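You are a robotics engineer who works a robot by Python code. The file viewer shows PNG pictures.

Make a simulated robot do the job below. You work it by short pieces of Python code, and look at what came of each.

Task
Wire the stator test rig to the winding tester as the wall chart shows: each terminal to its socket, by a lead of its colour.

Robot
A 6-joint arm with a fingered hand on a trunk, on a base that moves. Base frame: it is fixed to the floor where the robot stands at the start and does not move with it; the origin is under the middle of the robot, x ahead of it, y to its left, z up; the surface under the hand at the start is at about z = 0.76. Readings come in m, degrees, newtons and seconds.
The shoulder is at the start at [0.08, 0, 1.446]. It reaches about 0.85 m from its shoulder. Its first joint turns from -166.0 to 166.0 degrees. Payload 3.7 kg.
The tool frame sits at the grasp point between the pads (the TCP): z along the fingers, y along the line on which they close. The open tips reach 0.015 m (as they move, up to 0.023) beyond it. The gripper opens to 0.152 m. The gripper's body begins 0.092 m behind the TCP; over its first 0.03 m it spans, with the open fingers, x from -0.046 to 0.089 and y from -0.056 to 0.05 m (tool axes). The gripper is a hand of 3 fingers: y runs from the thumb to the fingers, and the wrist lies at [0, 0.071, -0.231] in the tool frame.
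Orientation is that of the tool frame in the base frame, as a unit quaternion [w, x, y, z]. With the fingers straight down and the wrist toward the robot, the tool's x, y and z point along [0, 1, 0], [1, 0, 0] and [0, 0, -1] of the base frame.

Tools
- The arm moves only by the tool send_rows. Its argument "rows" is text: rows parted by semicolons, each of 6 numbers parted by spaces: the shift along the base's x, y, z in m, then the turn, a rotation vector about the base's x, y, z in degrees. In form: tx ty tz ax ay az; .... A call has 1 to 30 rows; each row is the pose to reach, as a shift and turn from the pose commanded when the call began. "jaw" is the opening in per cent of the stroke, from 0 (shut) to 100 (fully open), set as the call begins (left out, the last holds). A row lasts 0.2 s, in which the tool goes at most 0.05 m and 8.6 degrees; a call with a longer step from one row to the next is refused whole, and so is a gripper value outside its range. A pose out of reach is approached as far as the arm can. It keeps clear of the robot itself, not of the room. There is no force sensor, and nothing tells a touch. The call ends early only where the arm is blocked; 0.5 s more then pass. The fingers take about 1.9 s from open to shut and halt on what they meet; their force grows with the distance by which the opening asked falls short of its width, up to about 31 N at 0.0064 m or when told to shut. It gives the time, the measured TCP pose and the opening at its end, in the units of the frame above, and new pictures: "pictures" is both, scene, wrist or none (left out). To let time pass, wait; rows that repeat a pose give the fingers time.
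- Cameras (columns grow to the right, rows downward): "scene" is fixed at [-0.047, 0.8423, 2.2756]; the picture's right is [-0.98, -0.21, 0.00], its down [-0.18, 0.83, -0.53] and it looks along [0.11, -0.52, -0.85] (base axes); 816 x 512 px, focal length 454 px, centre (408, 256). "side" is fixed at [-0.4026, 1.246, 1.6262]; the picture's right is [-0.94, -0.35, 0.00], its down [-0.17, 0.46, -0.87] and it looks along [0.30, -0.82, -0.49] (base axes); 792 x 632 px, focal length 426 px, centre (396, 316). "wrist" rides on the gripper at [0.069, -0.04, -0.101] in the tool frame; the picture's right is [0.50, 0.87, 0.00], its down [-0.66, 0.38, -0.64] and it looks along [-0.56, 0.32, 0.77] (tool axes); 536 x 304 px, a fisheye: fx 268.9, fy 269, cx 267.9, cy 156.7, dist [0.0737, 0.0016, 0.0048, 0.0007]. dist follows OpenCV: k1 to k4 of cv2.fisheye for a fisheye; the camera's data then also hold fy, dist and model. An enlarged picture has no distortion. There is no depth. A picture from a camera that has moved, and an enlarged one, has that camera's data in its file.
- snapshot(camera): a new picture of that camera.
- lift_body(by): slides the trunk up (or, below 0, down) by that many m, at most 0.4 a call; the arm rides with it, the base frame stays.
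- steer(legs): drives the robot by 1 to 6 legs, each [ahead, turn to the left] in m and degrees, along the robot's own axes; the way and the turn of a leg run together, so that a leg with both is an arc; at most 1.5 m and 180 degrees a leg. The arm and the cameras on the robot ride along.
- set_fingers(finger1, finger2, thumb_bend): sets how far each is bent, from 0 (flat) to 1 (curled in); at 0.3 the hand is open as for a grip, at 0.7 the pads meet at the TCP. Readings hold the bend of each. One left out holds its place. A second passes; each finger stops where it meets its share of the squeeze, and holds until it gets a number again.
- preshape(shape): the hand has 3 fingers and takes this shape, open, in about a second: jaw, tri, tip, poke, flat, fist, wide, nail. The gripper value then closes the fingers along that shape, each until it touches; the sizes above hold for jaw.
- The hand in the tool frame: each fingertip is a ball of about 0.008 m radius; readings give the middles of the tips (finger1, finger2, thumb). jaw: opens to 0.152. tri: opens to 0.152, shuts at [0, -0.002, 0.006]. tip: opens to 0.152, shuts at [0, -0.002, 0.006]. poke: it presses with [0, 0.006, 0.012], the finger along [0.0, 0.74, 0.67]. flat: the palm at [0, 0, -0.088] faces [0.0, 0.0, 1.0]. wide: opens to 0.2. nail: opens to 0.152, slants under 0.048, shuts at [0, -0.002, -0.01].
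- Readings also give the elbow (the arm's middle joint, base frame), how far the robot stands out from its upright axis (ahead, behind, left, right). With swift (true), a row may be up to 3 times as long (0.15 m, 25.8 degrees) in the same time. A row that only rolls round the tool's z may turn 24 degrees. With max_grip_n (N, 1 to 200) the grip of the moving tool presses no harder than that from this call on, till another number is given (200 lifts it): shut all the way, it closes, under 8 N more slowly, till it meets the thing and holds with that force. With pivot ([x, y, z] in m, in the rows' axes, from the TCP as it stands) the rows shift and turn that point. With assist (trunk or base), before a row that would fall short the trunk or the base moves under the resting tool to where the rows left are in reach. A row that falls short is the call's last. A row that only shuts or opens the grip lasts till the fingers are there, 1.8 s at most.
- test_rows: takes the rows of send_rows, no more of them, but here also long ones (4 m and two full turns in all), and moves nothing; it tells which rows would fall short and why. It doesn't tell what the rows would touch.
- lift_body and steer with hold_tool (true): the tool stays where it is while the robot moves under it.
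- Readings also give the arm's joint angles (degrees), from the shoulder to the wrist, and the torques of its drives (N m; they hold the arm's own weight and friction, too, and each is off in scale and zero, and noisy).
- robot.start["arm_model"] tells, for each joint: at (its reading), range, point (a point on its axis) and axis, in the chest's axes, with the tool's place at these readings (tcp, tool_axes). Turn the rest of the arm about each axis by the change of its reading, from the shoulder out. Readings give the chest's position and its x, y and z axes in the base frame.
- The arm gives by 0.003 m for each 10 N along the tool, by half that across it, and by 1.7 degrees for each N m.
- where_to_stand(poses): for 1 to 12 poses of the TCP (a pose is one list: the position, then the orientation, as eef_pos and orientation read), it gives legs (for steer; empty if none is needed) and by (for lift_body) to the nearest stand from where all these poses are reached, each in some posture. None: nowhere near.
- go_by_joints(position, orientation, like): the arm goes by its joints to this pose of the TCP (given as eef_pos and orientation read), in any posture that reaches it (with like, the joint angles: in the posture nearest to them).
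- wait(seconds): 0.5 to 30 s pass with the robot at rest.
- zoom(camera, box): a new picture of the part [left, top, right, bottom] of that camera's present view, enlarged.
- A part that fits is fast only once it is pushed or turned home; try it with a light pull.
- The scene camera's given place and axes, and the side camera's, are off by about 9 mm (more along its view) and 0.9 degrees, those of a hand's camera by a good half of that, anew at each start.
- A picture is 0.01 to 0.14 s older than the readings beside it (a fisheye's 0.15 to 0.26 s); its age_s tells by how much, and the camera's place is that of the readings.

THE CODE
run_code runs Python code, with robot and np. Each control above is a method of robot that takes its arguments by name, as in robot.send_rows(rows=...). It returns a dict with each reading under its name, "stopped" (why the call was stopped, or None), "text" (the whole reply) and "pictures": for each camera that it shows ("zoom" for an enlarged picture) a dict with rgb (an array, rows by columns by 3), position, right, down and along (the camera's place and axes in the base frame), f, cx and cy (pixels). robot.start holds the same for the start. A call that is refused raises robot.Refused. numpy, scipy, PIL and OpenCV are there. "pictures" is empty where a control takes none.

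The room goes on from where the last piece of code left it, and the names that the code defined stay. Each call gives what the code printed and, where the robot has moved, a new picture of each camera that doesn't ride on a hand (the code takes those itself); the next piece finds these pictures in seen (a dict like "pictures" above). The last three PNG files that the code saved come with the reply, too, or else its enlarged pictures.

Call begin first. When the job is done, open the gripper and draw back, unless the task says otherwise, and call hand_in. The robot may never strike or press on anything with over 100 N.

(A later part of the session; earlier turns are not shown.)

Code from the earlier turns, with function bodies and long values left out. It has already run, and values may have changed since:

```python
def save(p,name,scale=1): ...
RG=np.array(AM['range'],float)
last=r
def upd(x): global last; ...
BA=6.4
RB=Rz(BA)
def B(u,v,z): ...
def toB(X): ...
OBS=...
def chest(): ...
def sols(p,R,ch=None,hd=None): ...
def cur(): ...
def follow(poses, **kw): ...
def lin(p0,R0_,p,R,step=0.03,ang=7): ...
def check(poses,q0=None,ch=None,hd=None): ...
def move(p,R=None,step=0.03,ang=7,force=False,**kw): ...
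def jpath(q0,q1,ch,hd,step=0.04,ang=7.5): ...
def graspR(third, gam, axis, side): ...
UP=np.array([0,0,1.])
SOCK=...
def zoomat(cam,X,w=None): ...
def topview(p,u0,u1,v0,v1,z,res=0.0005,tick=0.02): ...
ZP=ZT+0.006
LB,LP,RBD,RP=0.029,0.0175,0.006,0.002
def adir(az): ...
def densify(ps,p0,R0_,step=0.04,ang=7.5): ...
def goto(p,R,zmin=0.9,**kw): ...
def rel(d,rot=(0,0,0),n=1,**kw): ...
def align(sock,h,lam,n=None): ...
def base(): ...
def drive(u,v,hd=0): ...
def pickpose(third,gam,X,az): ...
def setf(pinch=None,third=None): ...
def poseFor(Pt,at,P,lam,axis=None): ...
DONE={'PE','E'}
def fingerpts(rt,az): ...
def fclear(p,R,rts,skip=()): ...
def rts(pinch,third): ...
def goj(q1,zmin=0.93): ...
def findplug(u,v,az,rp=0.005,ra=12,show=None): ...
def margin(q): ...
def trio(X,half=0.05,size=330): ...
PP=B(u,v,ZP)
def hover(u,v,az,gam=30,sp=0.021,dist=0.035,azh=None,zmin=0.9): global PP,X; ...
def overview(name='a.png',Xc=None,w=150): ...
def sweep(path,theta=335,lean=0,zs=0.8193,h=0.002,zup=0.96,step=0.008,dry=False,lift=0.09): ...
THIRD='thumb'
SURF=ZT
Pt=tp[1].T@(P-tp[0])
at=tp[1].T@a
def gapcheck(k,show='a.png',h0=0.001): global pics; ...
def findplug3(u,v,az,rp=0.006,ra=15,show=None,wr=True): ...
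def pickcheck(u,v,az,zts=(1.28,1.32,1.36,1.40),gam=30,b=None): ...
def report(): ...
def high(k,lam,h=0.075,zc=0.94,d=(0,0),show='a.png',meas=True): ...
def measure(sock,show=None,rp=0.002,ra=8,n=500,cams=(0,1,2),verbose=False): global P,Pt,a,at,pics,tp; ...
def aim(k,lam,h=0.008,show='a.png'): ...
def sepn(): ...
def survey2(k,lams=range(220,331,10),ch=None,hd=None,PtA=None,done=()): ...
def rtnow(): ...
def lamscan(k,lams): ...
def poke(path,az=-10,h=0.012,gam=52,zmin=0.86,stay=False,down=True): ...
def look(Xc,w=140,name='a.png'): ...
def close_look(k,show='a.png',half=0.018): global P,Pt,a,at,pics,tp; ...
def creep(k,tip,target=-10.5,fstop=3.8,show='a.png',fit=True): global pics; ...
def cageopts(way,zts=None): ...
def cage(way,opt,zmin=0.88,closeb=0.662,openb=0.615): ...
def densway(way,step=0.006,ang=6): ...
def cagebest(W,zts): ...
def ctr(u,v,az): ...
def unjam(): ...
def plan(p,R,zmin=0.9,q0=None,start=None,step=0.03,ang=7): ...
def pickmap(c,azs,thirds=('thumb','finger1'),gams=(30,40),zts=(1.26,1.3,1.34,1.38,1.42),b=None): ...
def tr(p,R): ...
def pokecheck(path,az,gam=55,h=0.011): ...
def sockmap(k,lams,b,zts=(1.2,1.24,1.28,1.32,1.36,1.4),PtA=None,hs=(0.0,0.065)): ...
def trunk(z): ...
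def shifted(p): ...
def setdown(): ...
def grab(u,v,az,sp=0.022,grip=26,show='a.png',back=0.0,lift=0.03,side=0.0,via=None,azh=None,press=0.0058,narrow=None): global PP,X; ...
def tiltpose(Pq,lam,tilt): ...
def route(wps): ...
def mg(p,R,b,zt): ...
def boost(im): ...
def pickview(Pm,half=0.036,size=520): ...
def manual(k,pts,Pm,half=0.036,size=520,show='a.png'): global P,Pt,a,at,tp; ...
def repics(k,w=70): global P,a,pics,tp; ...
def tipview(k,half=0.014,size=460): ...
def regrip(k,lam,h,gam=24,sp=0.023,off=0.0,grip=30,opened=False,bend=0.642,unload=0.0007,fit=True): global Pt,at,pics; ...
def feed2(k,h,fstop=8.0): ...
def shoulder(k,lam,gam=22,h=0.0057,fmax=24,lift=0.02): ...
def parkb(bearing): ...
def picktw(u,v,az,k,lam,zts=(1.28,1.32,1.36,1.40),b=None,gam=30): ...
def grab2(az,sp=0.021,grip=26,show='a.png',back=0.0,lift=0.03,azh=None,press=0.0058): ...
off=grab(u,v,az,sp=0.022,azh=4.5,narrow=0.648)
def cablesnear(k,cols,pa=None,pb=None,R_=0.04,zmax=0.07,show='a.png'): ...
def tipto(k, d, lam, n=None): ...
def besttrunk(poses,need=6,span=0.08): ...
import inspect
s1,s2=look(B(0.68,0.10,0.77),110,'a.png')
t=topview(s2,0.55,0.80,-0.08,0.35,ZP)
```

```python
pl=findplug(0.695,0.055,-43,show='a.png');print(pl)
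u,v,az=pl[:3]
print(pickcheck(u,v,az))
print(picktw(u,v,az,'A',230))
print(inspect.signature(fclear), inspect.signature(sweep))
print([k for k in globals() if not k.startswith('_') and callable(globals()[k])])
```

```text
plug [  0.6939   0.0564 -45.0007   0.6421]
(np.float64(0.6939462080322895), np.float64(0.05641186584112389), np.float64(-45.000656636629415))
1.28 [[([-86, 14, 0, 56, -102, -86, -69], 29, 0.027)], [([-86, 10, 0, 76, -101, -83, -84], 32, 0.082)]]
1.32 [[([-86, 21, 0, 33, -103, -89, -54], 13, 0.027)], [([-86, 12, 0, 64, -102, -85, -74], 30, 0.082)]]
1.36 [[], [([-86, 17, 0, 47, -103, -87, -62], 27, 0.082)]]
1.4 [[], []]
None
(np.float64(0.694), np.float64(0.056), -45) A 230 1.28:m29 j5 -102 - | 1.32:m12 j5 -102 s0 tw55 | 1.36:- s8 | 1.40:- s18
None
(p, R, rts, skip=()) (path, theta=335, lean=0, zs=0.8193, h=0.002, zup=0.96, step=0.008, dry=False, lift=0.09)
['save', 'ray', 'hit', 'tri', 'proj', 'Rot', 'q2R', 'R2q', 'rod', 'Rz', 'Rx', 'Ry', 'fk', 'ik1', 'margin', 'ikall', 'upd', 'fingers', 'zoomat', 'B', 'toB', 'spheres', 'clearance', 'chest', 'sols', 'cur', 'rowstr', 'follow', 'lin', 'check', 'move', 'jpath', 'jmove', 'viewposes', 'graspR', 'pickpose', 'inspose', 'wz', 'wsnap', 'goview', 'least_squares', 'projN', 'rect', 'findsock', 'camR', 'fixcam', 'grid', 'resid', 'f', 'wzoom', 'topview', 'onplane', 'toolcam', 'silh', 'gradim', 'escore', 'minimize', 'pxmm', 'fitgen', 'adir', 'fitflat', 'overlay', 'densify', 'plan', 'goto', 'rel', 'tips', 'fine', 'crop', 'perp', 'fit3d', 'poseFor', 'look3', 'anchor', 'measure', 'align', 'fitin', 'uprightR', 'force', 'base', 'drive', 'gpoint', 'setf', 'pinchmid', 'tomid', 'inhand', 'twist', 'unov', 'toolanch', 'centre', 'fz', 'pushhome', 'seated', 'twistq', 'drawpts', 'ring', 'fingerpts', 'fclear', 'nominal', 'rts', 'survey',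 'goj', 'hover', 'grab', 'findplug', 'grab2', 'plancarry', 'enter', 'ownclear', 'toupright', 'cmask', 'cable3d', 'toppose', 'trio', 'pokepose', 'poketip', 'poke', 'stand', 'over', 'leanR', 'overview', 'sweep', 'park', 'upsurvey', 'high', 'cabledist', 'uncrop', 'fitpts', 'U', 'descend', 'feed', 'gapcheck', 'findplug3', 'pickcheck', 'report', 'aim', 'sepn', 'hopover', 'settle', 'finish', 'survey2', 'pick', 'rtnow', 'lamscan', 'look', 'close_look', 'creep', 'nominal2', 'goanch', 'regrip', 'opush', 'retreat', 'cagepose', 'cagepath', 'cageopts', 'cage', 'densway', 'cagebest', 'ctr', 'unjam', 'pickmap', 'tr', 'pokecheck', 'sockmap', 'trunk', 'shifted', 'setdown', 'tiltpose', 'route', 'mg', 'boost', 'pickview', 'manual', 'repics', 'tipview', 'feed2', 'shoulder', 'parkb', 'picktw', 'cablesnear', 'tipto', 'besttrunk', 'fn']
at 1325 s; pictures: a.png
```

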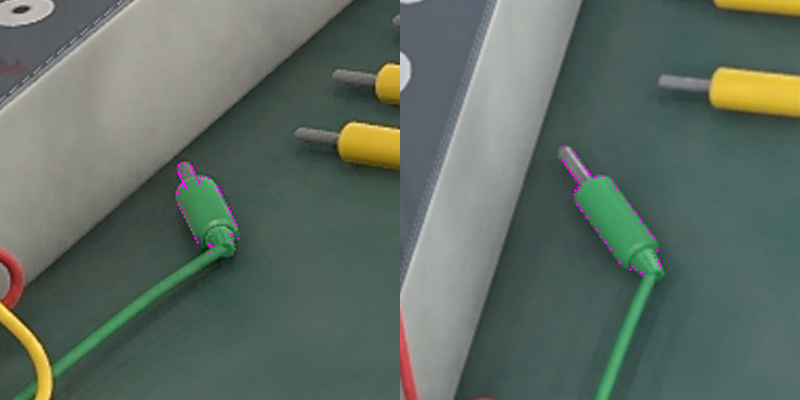

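```python
def pickclear(u,v,az,azh=None,gam=30,sp=0.021,rs=(0.02,0.03),others=()):
    azh=az if azh is None else azh
    Xg=B(u,v,SURF+0.0105)-adir(az)*sp;p,R=pickpose(THIRD,gam,Xg,azh)
    rr_=rts(*rs);Ps,rr=zip(*[fingerpts(r_,a_) for r_,a_ in zip(rr_,(30,150,270))]);out=[]
    for nm,P_,r_ in zip(('f1','f2','th'),Ps,rr):
        Wb=(p+P_@R.T)@RB;res=[]
        for n in ('tester','rig'):
            lo,hi=OBS[n];res.append((round(float((np.linalg.norm(np.maximum(0,np.maximum(np.array(lo)-Wb,Wb-np.array(hi))),axis=1)-r_).min())*1000,1),n))
        for o in others:
            seg=np.array([toB(B(o[0],o[1],ZP)-adir(o[2])*s) for s in np.linspace(-0.016,0.04,15)])
            res.append((round(float((np.linalg.norm(Wb[:,None]-seg[None],axis=2).min(1)-r_-0.006).min())*1000,1),'plug'))
        out.append((nm,min(res),(Wb[0]*1000).round().tolist()))
    print((u,v,az,azh,gam),out)
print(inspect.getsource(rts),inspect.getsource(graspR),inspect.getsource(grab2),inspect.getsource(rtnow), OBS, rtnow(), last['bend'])
for azh in (-45,-35,-25,-15):
    pickclear(0.694,0.0564,-45,azh,others=[(0.6664,0.0178,-2)])
```

```text
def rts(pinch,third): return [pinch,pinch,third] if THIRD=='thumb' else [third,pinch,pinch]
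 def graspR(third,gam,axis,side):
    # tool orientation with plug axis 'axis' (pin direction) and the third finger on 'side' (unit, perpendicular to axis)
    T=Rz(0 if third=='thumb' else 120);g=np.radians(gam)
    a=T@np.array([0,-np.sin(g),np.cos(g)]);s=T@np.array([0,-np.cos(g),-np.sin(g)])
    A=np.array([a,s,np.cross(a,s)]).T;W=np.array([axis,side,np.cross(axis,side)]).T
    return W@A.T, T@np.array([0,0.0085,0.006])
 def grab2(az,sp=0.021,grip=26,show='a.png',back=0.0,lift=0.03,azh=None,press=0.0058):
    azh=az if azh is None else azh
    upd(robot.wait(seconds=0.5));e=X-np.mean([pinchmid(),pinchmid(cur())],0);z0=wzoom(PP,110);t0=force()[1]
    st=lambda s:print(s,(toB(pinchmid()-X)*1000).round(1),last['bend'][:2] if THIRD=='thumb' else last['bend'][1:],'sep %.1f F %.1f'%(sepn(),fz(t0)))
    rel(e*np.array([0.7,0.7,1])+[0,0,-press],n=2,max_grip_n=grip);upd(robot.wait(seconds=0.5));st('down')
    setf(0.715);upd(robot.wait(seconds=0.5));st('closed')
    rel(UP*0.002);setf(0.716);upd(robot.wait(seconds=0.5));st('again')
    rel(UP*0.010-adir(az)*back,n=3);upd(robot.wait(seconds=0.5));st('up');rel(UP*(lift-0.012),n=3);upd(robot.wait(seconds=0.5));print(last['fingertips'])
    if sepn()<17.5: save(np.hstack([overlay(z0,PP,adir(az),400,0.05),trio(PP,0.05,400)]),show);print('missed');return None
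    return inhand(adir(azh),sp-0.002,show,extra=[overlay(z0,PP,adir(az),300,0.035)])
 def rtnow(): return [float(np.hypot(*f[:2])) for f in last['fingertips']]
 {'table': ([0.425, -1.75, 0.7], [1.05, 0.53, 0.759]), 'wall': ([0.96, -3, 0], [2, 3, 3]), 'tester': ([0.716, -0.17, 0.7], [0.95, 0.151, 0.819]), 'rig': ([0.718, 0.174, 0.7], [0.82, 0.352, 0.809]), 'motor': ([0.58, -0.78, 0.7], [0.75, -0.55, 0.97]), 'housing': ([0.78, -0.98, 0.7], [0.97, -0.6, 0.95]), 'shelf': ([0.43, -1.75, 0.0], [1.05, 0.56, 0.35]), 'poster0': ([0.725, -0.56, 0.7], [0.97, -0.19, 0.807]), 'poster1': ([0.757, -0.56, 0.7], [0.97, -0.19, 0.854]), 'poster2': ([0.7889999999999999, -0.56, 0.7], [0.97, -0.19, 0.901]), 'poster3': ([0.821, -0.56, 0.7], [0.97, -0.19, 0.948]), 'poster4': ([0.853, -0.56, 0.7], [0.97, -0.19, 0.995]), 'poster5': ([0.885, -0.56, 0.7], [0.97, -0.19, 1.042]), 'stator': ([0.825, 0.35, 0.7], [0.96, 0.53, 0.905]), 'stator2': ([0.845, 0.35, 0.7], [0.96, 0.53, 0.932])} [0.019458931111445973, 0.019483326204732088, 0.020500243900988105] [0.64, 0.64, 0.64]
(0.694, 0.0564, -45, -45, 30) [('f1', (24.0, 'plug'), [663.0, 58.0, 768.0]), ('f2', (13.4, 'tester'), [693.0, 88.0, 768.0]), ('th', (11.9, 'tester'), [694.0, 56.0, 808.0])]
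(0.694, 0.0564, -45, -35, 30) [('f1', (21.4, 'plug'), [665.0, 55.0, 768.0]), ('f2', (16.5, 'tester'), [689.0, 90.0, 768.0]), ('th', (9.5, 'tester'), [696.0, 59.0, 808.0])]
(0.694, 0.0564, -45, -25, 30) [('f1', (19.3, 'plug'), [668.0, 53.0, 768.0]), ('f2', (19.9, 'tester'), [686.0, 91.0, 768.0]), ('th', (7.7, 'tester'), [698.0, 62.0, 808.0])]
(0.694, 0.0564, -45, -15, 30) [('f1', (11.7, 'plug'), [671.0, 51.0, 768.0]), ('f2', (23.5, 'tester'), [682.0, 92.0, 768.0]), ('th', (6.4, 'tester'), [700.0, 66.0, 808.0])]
at 1325 s; pictures: none, as the robot has not moved
```

```python
setf(0.56,0.56);setf(0.64,0.6)
trunk(1.29)
u,v,az=0.6939,0.0564,-45
hover(u,v,az,30,azh=-42)
off=grab(u,v,az,sp=0.021,azh=-42,narrow=0.648);print(off)
```

```text
trunk 1.295 [-23.6, 21.8, 0.0, 133.7, -21.1, -114.6, -65.7]
Traceback (most recent call last):
  File "code224", line 4, in <module>
    hover(u,v,az,30,azh=-42)
    ~~~~~^^^^^^^^^^^^^^^^^^^
  File "code85", line 7, in hover
    goto(p+d*dist+UP*0.03,R,zmin);move(p+d*dist,R);print('hover q',last['joint angles'])
    ~~~~^^^^^^^^^^^^^^^^^^^^^^^^^
  File "code21", line 17, in goto
    def goto(p,R,zmin=0.9,**kw): return follow(plan(np.array(p),R,zmin,**kw))
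                                               ~~~~^^^^^^^^^^^^^^^^^^^^^^^^^
  File "code176", line 13, in plan
    raise Exception('no plan %s'%res)
Exception: no plan [{'ok': np.False_, 'margin': np.float64(-1.6), 'clear': (0.08660139994205829, 'tester', 0), 'jump': 8, 'q': array([ -85.8,    7.9,    0. ,   75. , -101.4,  -80.5,  -81. ])}, {'ok': np.False_, 'margin': np.float64(0.4), 'clear': (0.08660139915049883, 'tester', 0), 'jump': 8, 'q': array([ -85.8,    7.9,    0. ,   75. , -101.4,  -80.5,  -81. ])}, {'ok': np.False_, 'margin': np.float64(0.4), 'clear': (0.08660139994205829, 'tester', 0), 'jump': 8, 'q': array([ -85.8,    7.9,    0. ,   75. , -101.4,  -80.5,  -81. ])}]
at 1329 s; pictures: scene, side
```

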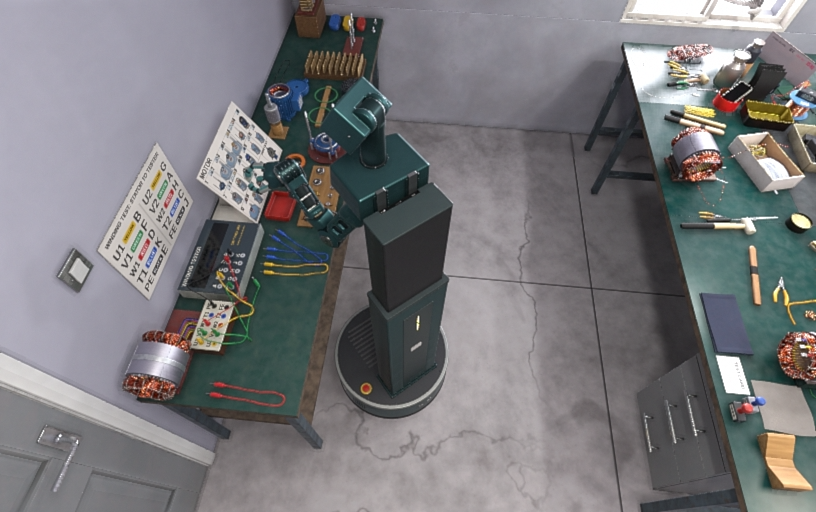

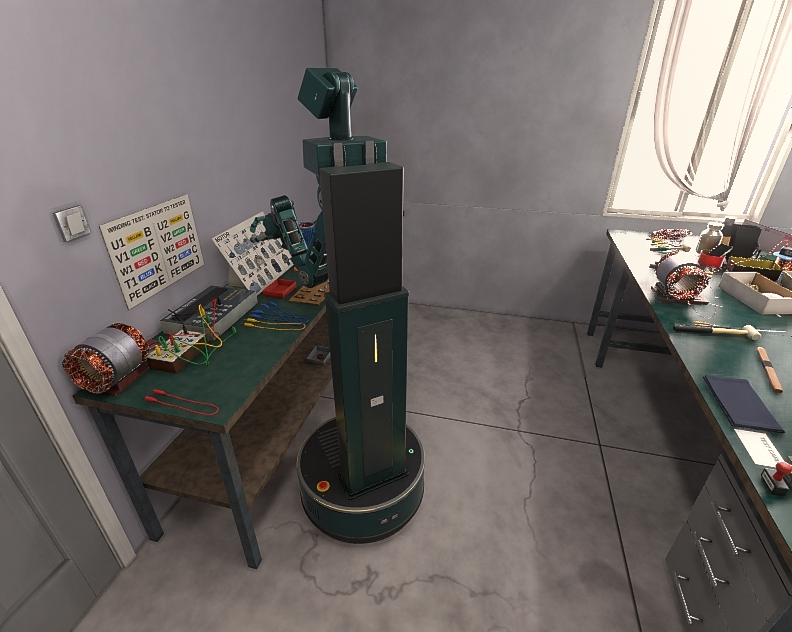

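```python
print(RG)
Xg=B(u,v,SURF+0.0105)-adir(az)*0.021;p,R=pickpose(THIRD,30,Xg,-42)
q1=[q for q in sols(p+UP*0.2,R) if q[5]<0];print(q1,[margin(q) for q in q1])
ch,hd=chest();ps=jpath(np.array(last['joint angles']),q1[0],ch,hd);print(check(ps),min(x[0][2] for x in ps))
goj(q1[0])
hover(u,v,az,30,azh=-42)
```

```text
[[-164.  164.]
 [ -66.  124.]
 [   0.    0.]
 [   2.  147.]
 [-164.  164.]
 [-115.   55.]
 [-172.  172.]]
[array([ -85.1738,    8.2667,    0.    ,  105.3471,  -94.7217,  -75.4372, -111.9899])] [np.float64(39.56284273273616)]
{'ok': np.True_, 'margin': np.float64(3.8), 'clear': (0.17177765195160008, 'table', 9), 'jump': 6, 'q': array([ -85.2,    8.3,    0. ,  105.4,  -94.7,  -75.4, -112. ])} 0.9682689572402261
hover q [-85.5, 9.9, 0.0, 64.9, -102.8, -81.9, -72.9]
at 1336 s; pictures: scene, side
```

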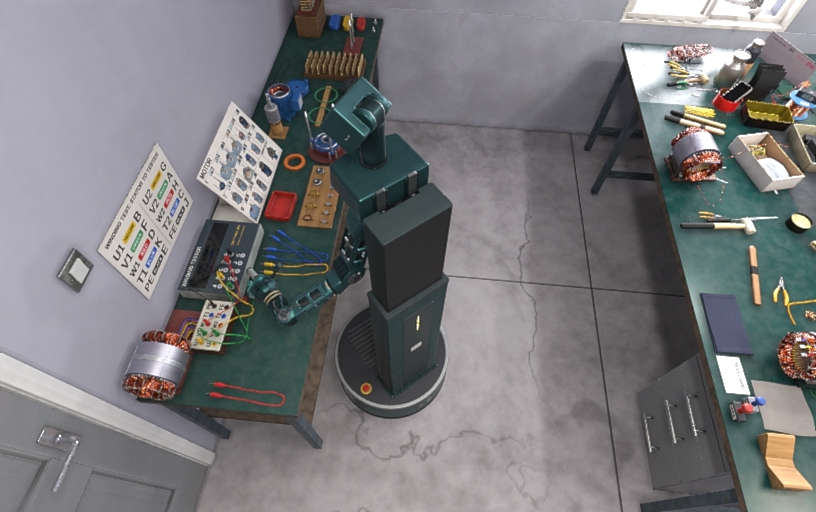

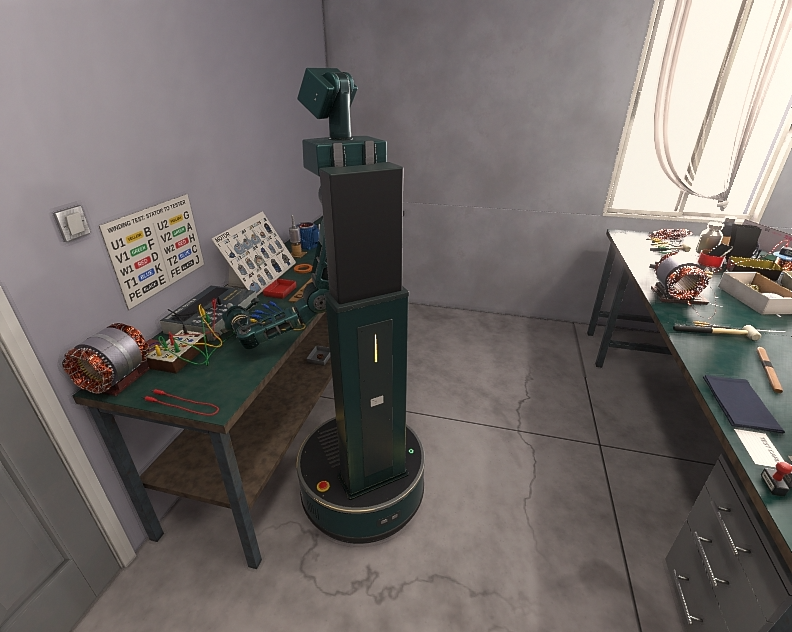

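```python
save(trio(PP,0.07,440),'a.png')
```

```text
at 1336 s; pictures: a.png
```

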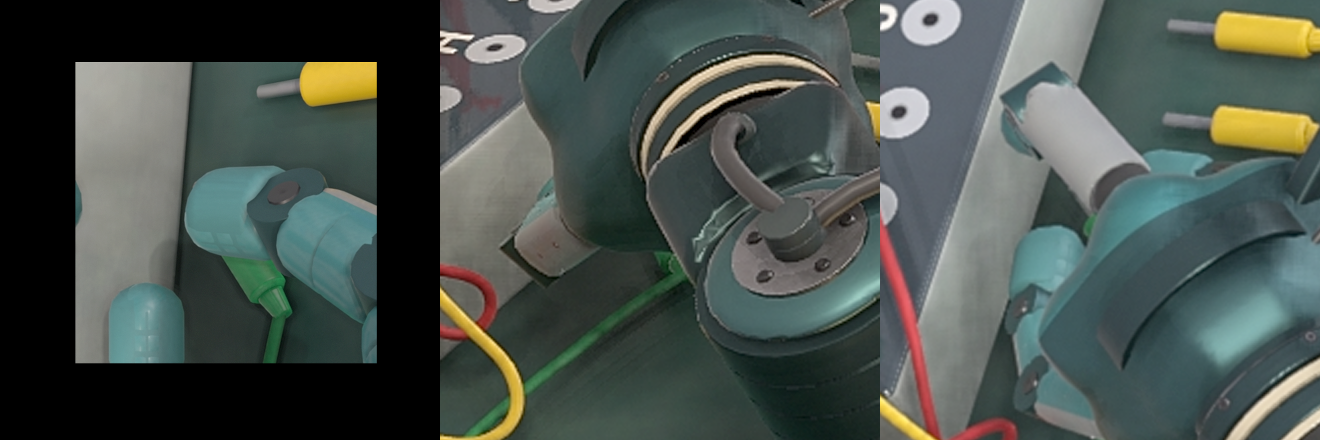

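```python
off=grab(u,v,az,sp=0.021,azh=-42,narrow=0.648);print(off)
```

```text
wrist fit [  0.6917   0.0562 -45.0754   0.7644]
wrist fit [  0.6937   0.0564 -44.9995   0.7911]
wrist fit [  0.6925   0.0559 -44.9837   0.7936]
at [ 1.4 -0.8 -0.7]
down [ 0.5  1.9 -1.4] [0.65, 0.65] sep 31.7 F 10.2
closed [ 0.8 -1.  -1. ] [0.67, 0.66] sep 22.8 F 5.2
again [ 1.9  0.1 -0.1] [0.66, 0.68] sep 23.0 F 3.5
up [ 2.6 -2.4  9.1] [0.66, 0.68] sep 23.0 F -0.8
[[0.012, 0.007, 0.0089], [-0.0109, 0.0061, 0.0069], [-0.0002, -0.0268, 0.0065]]
inhand sc 0.24 gamma 29.6 yaw -3.3 sp 20.6 off 4.1 side 0.0
4.144111947052443
at 1352 s; pictures: scene, side, a.png
```

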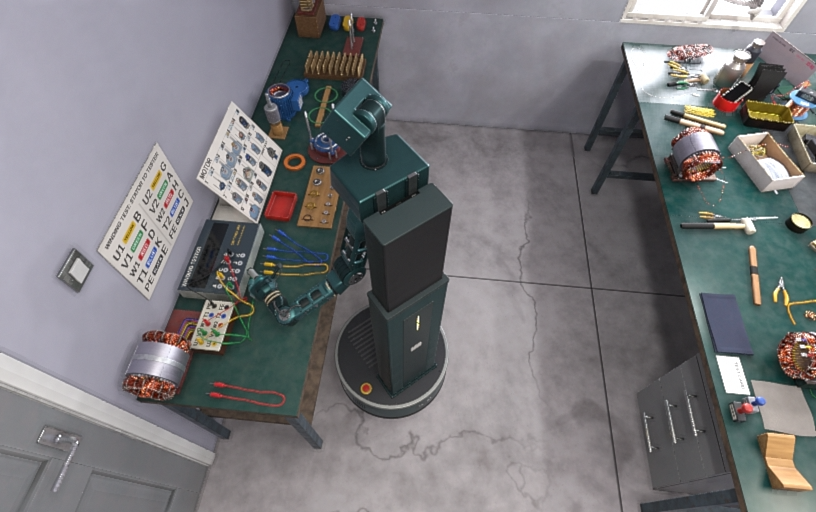

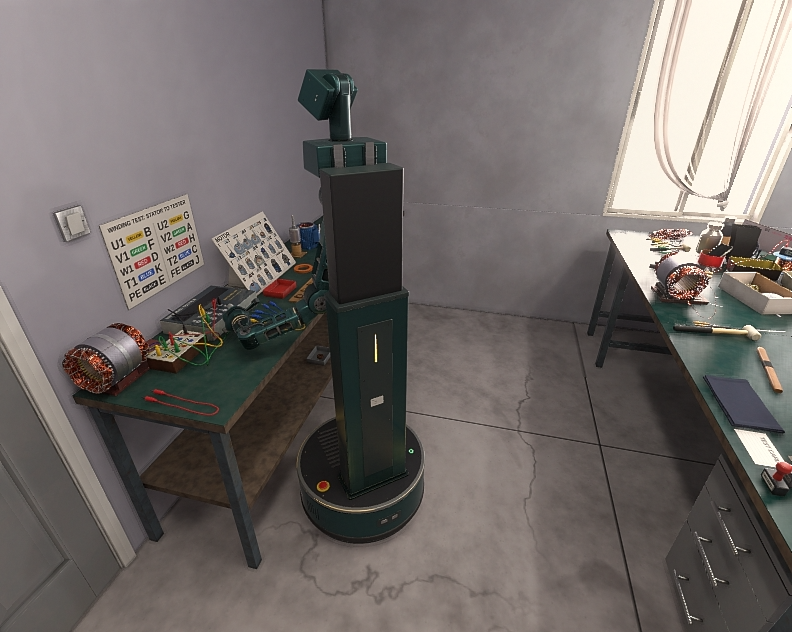

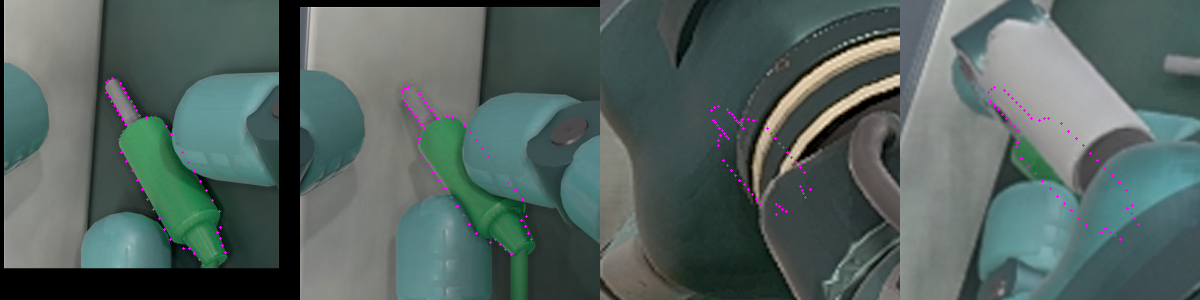

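```python
setf(None,0.64)
p0,R0=cur()
c=lin(p0,R0,p0+B(-0.06,0.03,0.01),R0,0.015,5);print(check(c))
c2=lin(c[-1][0],R0,c[-1][0]+UP*0.06,R0,0.015,5);print(check(c+c2))
lamscan('A',range(215,260,5))
for zt in (1.34,1.38,1.42): 
    ch=B(base()[0],base()[1],zt);p,R=poseFor(Pt,at,SOCK['A']+UP*0.0065,230);print(zt,[(q.round().tolist(),round(margin(q))) for dz in (0,0.06) for q in sols(p+UP*dz,R,ch,base()[2]+BA)])
```

```text
{'ok': np.True_, 'margin': np.float64(23.3), 'clear': (0.08047229249245827, 'table', 5), 'jump': 3, 'q': array([-96.7,   4.2,   0. ,  75.1, -99.9, -91.7, -79.5])}
{'ok': np.True_, 'margin': np.float64(23.3), 'clear': (0.08047229249245827, 'table', 5), 'jump': 4, 'q': array([ -96.7,    2.1,    0. ,   91. , -100. ,  -89.3,  -93. ])}
215 (1.1, 'B') (3.7, 'B') [1] []
220 (2.2, 'B') (5.8, 'B') [2] []
225 (3.6, 'B') (6.2, 'tester') [3] []
230 (4.7, 'tester') (6.1, 'B') [5] []
235 (3.1, 'B') (3.3, 'B') [7] []
240 (0.3, 'B') (0.5, 'B') [9] []
245 (-2.4, 'B') (-2.3, 'B') [11] []
250 (-5.2, 'B') (-5.2, 'B') [14] [2]
255 (-8.0, 'B') (-8.1, 'B') [17] [4]
1.34 [([-52.0, 45.0, 0.0, 45.0, -6.0, -99.0, -49.0], 16), ([-52.0, 44.0, 0.0, 59.0, -6.0, -112.0, -50.0], 3)]
1.38 [([-52.0, 49.0, 0.0, 26.0, -6.0, -85.0, -48.0], 6), ([-52.0, 44.0, 0.0, 50.0, -6.0, -104.0, -50.0], 11)]
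1.42 [([-52.0, 46.0, 0.0, 38.0, -6.0, -93.0, -48.0], 18)]
at 1353 s; pictures: scene, side
```

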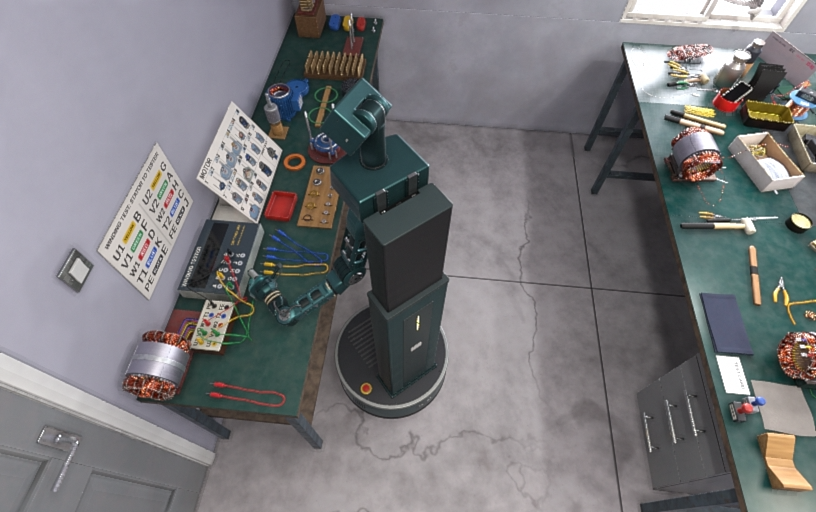

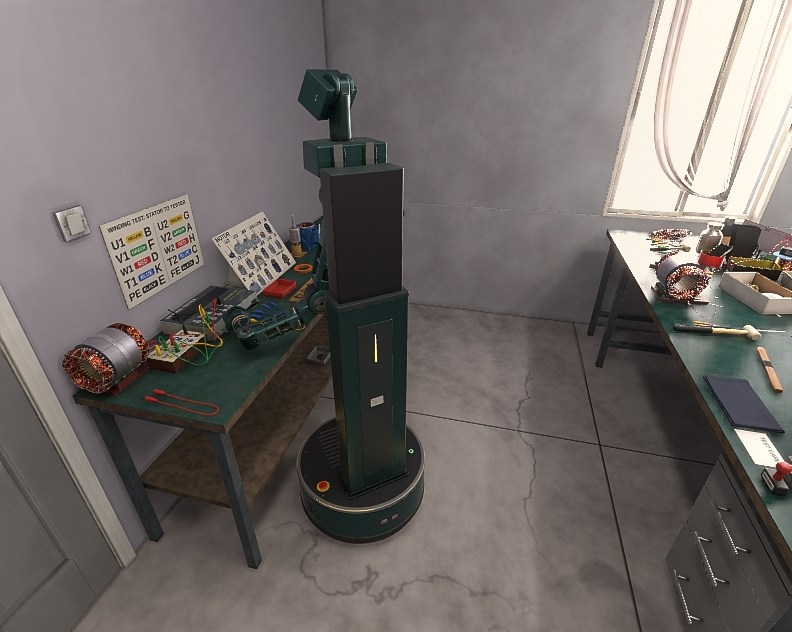

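```python
follow(c);upd(robot.lift_body(by=0.065));upd(robot.wait(seconds=0.5));print(chest()[0][2],sepn())
look(B(0.70,0.17,0.79),130,'a.png')
```

```text
1.3576 22.825643473952713
at 1356 s; pictures: scene, side, a.png
```

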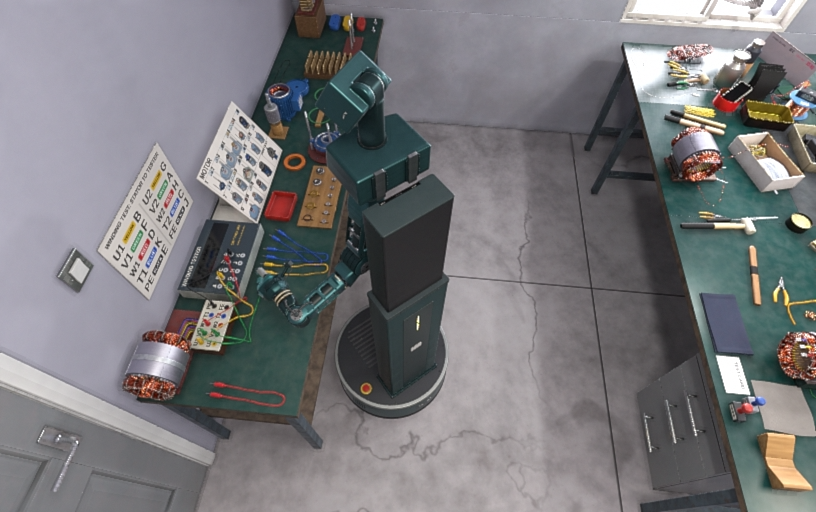

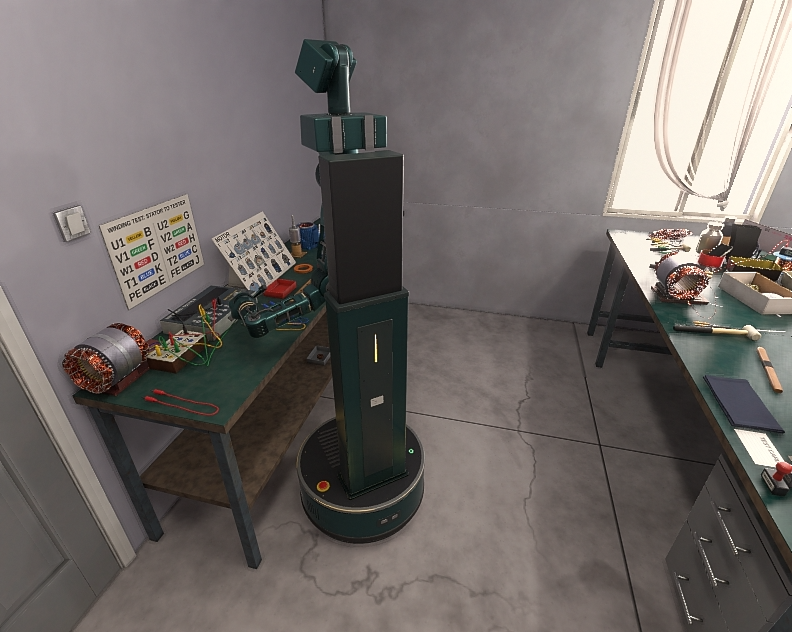

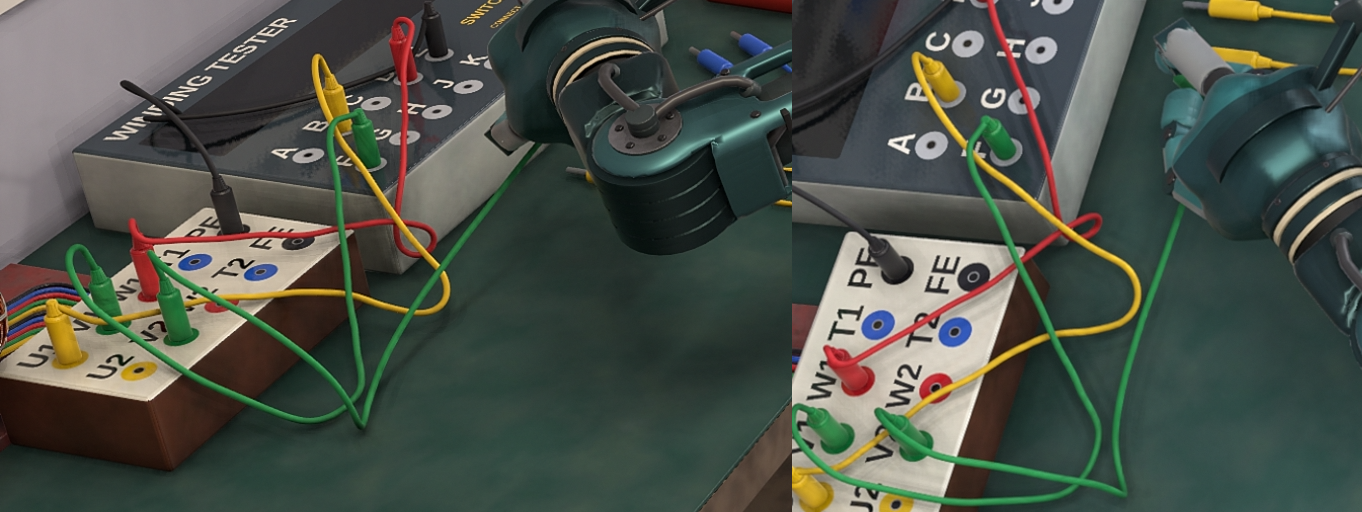

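```python
cablesnear('A',['yellow','green','black'],show='b.png')
high('A',229,h=0.045,zc=0.925,d=(0.003,0.003))
```

```text
A yellow nearest [-11. -10.  43.] n 11501
A green nearest [-27.   8.   5.] n 2100
A black nearest [34.  8. 30.] n 313
Traceback (most recent call last):
  File "code231", line 2, in <module>
    high('A',229,h=0.045,zc=0.925,d=(0.003,0.003))
    ~~~~^^^^^^^^^^^^^^^^^^^^^^^^^^^^^^^^^^^^^^^^^^
  File "code129", line 3, in high
    c=plancarry(p,R,zc);fc=[fclear(p_,R_,rts(0.013,0.022)) for p_,R_ in c[3:]];print('path clear',min(fc))
  File "code63", line 19, in plancarry
    if not good: raise Exception('no carry %s'%res)
                 ^^^^^^^^^^^^^^^^^^^^^^^^^^^^^^^^^^
Exception: no carry [{'ok': np.False_, 'margin': np.float64(-136.5), 'clear': (0.01704803491550442, 'tester', 4), 'jump': 47, 'q': array([ -52.6,   44.3,    0. ,   54. ,   -5.6, -107.7,  -48.6])}, {'ok': np.False_, 'margin': np.float64(-136.0), 'clear': (0.01704803491550442, 'tester', 4), 'jump': 48, 'q': array([ -52.6,   44.3,    0. ,   54. ,   -5.6, -107.7,  -48.6])}, {'ok': np.False_, 'margin': np.float64(-136.7), 'clear': (0.01704803491550442, 'tester', 4), 'jump': 46, 'q': array([ -52.6,   44.3,    0. ,   54. ,   -5.6, -107.7,  -48.6])}, {'ok': np.False_, 'margin': np.float64(-1.4), 'clear': (0.05612827165921381, 'tester', 0), 'jump': 4, 'q': array([ -52.6,   44.3,    0. ,   54. ,   -5.6, -107.7,  -48.6])}, {'ok': np.False_, 'margin': np.float64(-0.8), 'clear': (0.05612827165921385, 'tester', 0), 'jump': 5, 'q': array([ -52.6,   44.3,    0. ,   54. ,   -5.6, -107.7,  -48.6])}, {'ok': np.False_, 'margin': np.float64(-2.5), 'clear': (0.05612827165921381, 'tester', 0), 'jump': 4, 'q': array([ -52.6,   44.3,    0. ,   54. ,   -5.6, -107.7,  -48.6])}]
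at 1356 s; pictures: b.png
```

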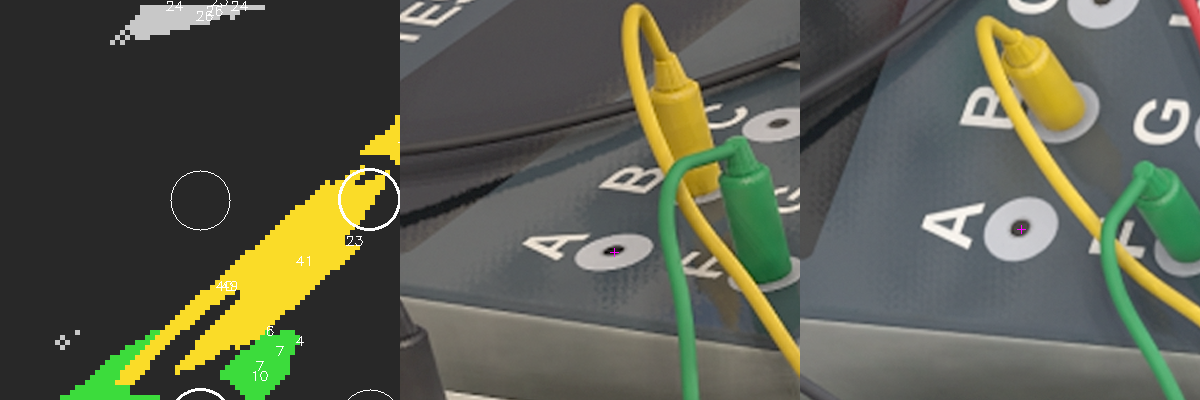

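```python
def carryscan(k,lam,h,d,zts,zcs):
    p,R=poseFor(Pt,at,SOCK[k]+UP*(LP+h)+B(d[0],d[1],0),lam);p0,R0_=cur();ub,vb,hd=base()
    for zt in zts:
        ch=B(ub,vb,zt);row=[]
        q0=[q for q in sols(p0,R0_,ch,hd+BA) if q[5]<0]
        if not q0: print(zt,'start out');continue
        for zc in zcs:
            ors=[x[1] for x in lin(p0,R0_,p0,R,1,4)];n=len(ors);c=[];f=0.1
            for i,Ri in enumerate(ors):
                t=(i+1)/n;z=p0[2]+(zc-p0[2])*min(1,t/f) if p0[2]<zc else p0[2]+(max(zc,p[2])-p0[2])*t
                s=max(0,(t-f*0.8)/(1-f*0.8));c.append((np.r_[(p0+(p-p0)*s)[:2],z],Ri))
            ck=check(densify(c+[(p,R)],p0,R0_,0.02,6),q0[0],ch,hd+BA);row.append((zc,ck.get('margin'),ck.get('jump')))
        print(zt,row)
    print('target z',p[2])
carryscan('A',229,0.045,(0.003,0.003),(1.36,1.38,1.40,1.42),(0.905,0.915,0.925))
```

```text
1.36 [(0.905, np.float64(2.9), 4), (0.915, np.float64(1.3), 5), (0.925, np.float64(-0.4), 6)]
1.38 [(0.905, np.float64(6.2), 4), (0.915, np.float64(4.5), 5), (0.925, np.float64(2.9), 6)]
1.4 [(0.905, np.float64(9.6), 5), (0.915, np.float64(7.9), 6), (0.925, np.float64(6.2), 7)]
1.42 [(0.905, np.float64(13.0), 6), (0.915, np.float64(11.3), 8), (0.925, np.float64(9.6), 9)]
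target z 0.9058266401560084
at 1356 s; pictures: none, as the robot has not moved
```

```python
upd(robot.lift_body(by=0.027));upd(robot.wait(seconds=0.5))
high('A',229,h=0.045,zc=0.925,d=(0.003,0.003))
```

```text
carry twist 70 {'ok': np.True_, 'margin': np.float64(2.8), 'clear': (0.05612238300207579, 'tester', 0), 'jump': 5, 'q': array([ -52.6,   44.8,    0. ,   47.4,   -5.5, -101.7,  -48. ])}
path clear (25.3, 'B')
[0.65, 0.7, 0.64] [-52.6, 44.4, 0.0, 48.4, -5.6, -102.2, -48.4]
A tip [ 2.6  1.  43.5] tilt [-0.3 -2.7] sc 0.36 moved 1.4mm 2.7deg [1, 4, 5] [0.65, 0.7, 0.64]
gamma 31.9 yaw -4.7 sp 22.7 off 6.1 side -1.5
at 1366 s; pictures: scene, side, a.png
```

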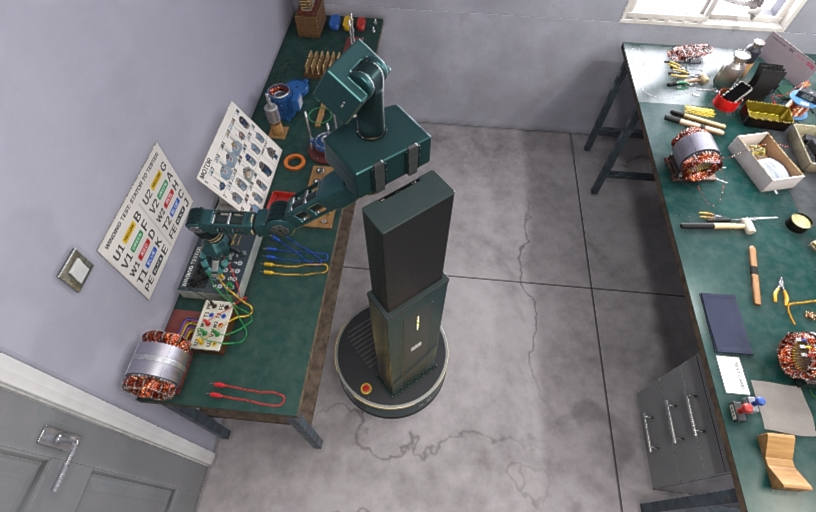

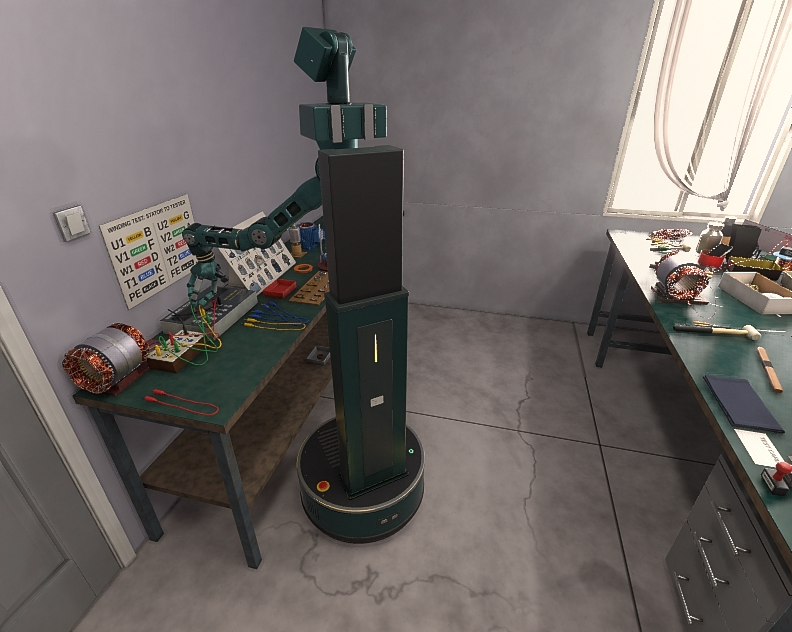

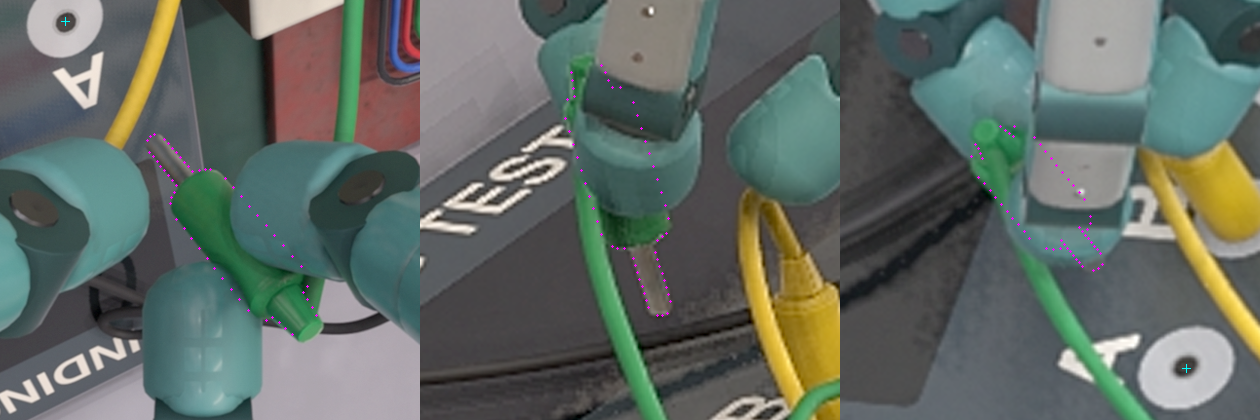

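```python
print(sepn(),last['fingertips'])
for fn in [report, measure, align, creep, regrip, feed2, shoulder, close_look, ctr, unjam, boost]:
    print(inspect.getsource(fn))
look(B(0.75,0.18,0.82),120,'a.png')
lamscan('A',range(220,245,5))
```

```text
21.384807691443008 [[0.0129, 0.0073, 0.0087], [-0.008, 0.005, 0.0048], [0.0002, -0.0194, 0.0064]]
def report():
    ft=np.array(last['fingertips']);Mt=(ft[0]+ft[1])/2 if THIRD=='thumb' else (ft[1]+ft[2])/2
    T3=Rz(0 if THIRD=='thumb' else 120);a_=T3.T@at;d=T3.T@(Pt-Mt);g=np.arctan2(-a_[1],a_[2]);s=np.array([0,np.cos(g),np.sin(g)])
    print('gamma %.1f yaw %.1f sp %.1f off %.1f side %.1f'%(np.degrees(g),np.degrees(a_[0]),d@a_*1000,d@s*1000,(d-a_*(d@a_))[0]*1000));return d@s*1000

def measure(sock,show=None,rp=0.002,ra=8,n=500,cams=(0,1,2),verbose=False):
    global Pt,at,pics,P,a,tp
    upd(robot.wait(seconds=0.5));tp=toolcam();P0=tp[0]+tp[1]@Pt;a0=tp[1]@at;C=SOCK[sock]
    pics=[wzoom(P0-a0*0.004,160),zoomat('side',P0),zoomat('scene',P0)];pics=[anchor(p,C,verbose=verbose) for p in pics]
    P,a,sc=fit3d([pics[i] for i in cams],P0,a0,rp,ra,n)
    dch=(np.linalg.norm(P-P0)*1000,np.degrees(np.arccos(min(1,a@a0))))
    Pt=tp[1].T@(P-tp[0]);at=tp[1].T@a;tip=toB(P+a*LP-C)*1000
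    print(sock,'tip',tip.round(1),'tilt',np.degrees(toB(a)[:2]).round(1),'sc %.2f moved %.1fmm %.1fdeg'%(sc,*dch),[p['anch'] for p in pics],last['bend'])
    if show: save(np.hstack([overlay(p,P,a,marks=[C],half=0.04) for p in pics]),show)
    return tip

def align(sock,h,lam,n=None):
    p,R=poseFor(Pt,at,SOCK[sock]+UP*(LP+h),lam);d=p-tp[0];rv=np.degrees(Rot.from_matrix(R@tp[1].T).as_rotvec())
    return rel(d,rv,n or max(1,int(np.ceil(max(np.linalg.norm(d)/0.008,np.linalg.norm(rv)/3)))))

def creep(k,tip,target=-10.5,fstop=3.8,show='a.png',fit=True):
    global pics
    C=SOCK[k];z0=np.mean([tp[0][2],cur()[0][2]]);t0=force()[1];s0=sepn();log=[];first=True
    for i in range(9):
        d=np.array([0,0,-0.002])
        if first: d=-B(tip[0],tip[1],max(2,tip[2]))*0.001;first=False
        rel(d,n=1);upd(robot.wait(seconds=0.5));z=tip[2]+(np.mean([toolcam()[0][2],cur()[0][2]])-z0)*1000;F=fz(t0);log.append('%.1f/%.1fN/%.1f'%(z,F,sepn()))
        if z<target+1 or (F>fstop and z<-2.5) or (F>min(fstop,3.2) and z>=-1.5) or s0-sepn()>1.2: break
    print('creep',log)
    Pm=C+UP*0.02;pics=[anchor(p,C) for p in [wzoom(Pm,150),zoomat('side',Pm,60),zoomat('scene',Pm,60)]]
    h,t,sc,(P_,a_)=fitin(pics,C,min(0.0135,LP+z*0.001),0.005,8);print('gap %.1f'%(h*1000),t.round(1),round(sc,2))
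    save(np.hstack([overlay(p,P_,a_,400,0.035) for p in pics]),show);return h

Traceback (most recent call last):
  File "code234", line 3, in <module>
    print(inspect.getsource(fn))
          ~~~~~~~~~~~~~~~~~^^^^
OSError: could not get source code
at 1366 s; pictures: none, as the robot has not moved
```

```python
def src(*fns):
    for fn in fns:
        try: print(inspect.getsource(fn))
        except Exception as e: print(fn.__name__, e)
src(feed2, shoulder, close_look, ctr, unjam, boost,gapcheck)
look(B(0.75,0.18,0.82),120,'a.png')
lamscan('A',range(220,245,5))
```

```text
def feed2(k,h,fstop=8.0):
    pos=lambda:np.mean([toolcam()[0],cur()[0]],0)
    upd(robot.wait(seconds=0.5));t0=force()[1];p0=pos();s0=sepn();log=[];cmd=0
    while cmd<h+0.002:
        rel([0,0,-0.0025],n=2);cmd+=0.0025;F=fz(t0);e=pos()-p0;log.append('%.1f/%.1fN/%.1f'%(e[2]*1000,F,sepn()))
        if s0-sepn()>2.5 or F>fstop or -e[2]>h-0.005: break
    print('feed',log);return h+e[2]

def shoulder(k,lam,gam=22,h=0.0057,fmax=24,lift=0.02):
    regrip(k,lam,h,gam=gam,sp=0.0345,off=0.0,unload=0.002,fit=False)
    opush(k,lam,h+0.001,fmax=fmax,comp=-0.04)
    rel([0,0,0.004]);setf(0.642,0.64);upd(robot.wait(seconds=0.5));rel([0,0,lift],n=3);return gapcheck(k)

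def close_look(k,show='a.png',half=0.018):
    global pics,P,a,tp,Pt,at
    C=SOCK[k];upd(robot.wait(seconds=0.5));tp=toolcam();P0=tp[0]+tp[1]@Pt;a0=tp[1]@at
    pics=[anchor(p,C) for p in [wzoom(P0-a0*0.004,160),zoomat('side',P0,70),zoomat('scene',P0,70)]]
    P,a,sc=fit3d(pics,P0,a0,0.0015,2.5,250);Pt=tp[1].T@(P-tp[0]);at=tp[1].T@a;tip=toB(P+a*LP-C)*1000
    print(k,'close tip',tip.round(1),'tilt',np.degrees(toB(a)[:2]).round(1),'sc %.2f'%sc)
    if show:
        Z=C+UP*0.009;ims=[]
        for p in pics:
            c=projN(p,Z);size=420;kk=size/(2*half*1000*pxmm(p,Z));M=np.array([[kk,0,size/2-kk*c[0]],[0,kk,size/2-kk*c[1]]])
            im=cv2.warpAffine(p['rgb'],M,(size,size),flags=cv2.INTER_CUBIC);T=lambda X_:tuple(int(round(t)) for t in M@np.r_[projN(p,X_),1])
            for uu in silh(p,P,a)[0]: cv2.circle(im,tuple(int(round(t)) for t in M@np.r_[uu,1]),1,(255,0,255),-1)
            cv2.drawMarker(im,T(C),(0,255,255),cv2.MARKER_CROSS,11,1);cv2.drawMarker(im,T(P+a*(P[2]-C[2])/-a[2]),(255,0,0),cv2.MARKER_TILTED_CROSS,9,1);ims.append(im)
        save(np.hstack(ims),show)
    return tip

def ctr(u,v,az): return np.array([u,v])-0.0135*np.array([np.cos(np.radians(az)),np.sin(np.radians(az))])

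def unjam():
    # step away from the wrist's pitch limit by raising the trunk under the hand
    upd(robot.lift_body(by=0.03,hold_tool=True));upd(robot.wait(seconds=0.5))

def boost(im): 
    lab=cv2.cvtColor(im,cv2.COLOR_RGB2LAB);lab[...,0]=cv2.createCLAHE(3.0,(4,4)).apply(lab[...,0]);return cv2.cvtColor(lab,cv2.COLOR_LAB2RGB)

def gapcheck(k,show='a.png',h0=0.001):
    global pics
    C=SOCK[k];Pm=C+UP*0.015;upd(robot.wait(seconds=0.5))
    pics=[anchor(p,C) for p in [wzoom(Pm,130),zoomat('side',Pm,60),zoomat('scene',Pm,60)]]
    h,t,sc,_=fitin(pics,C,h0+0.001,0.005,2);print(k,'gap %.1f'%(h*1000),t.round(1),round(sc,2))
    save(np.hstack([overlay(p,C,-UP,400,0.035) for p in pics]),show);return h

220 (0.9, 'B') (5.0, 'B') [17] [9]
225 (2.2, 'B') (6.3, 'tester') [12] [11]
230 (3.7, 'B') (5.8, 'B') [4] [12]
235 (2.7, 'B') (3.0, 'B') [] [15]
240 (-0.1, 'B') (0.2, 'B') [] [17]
at 1366 s; pictures: a.png
```

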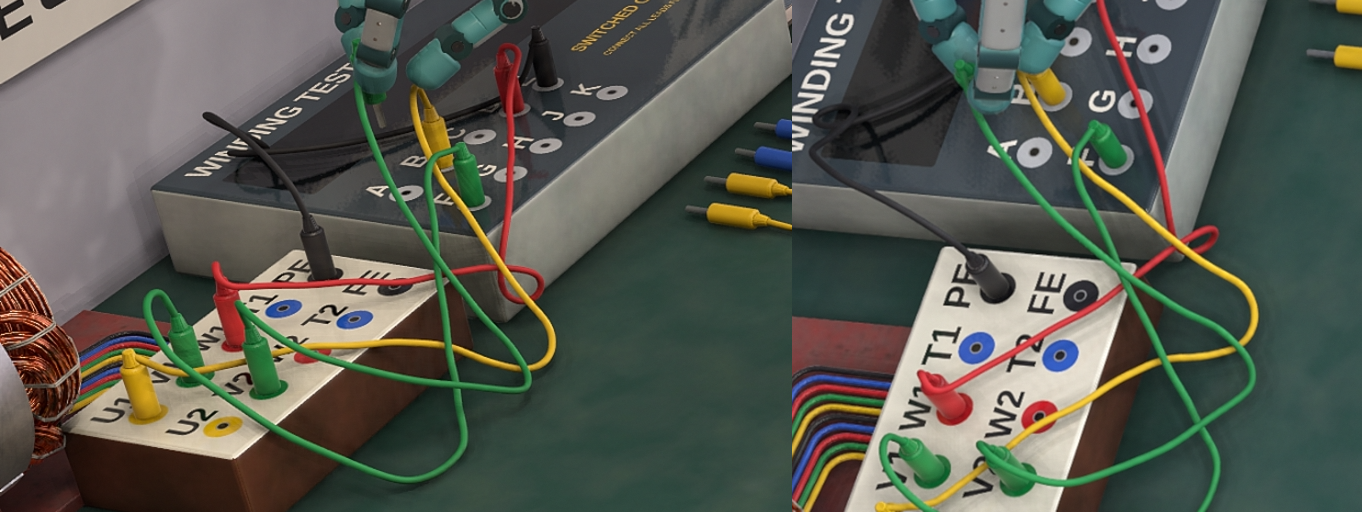

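```python
upd(robot.lift_body(by=-0.024));upd(robot.wait(seconds=0.5))
tip=measure('A',None,rp=0.002,ra=5,n=400);report()
tip=aim('A',229);report();print(sepn(),chest()[0][2],last['joint angles'])
```

```text
A tip [ 2.6  1.2 19. ] tilt [-0.4 -2.8] sc 0.27 moved 0.4mm 0.1deg [1, 3, 4] [0.65, 0.7, 0.64]
gamma 31.9 yaw -4.7 sp 23.1 off 5.9 side -1.4
A tip [ 0.8 -0.5  8.7] tilt [-0.2  0. ] sc 0.32 moved 0.1mm 0.3deg [1, 3, 4] [0.65, 0.7, 0.64]
A tip [-1.2  1.5  7.9] tilt [-0. -0.] sc 0.31 moved 0.7mm 0.2deg [0, 2, 4] [0.65, 0.7, 0.64]
A tip [ 1.  -1.4  7.2] tilt [-0.1 -0.2] sc 0.31 moved 1.2mm 0.3deg [1, 4, 4] [0.65, 0.7, 0.64]
A tip [-0.7 -0.3  8.6] tilt [-0.1  0.1] sc 0.30 moved 2.0mm 0.3deg [2, 3, 4] [0.65, 0.7, 0.64]
gamma 32.1 yaw -4.7 sp 22.4 off 7.5 side -1.4
21.384807691443008 1.3606 [-50.9, 43.5, 0.0, 46.5, -3.1, -98.7, -50.8]
at 1373 s; pictures: scene, side, a.png
```

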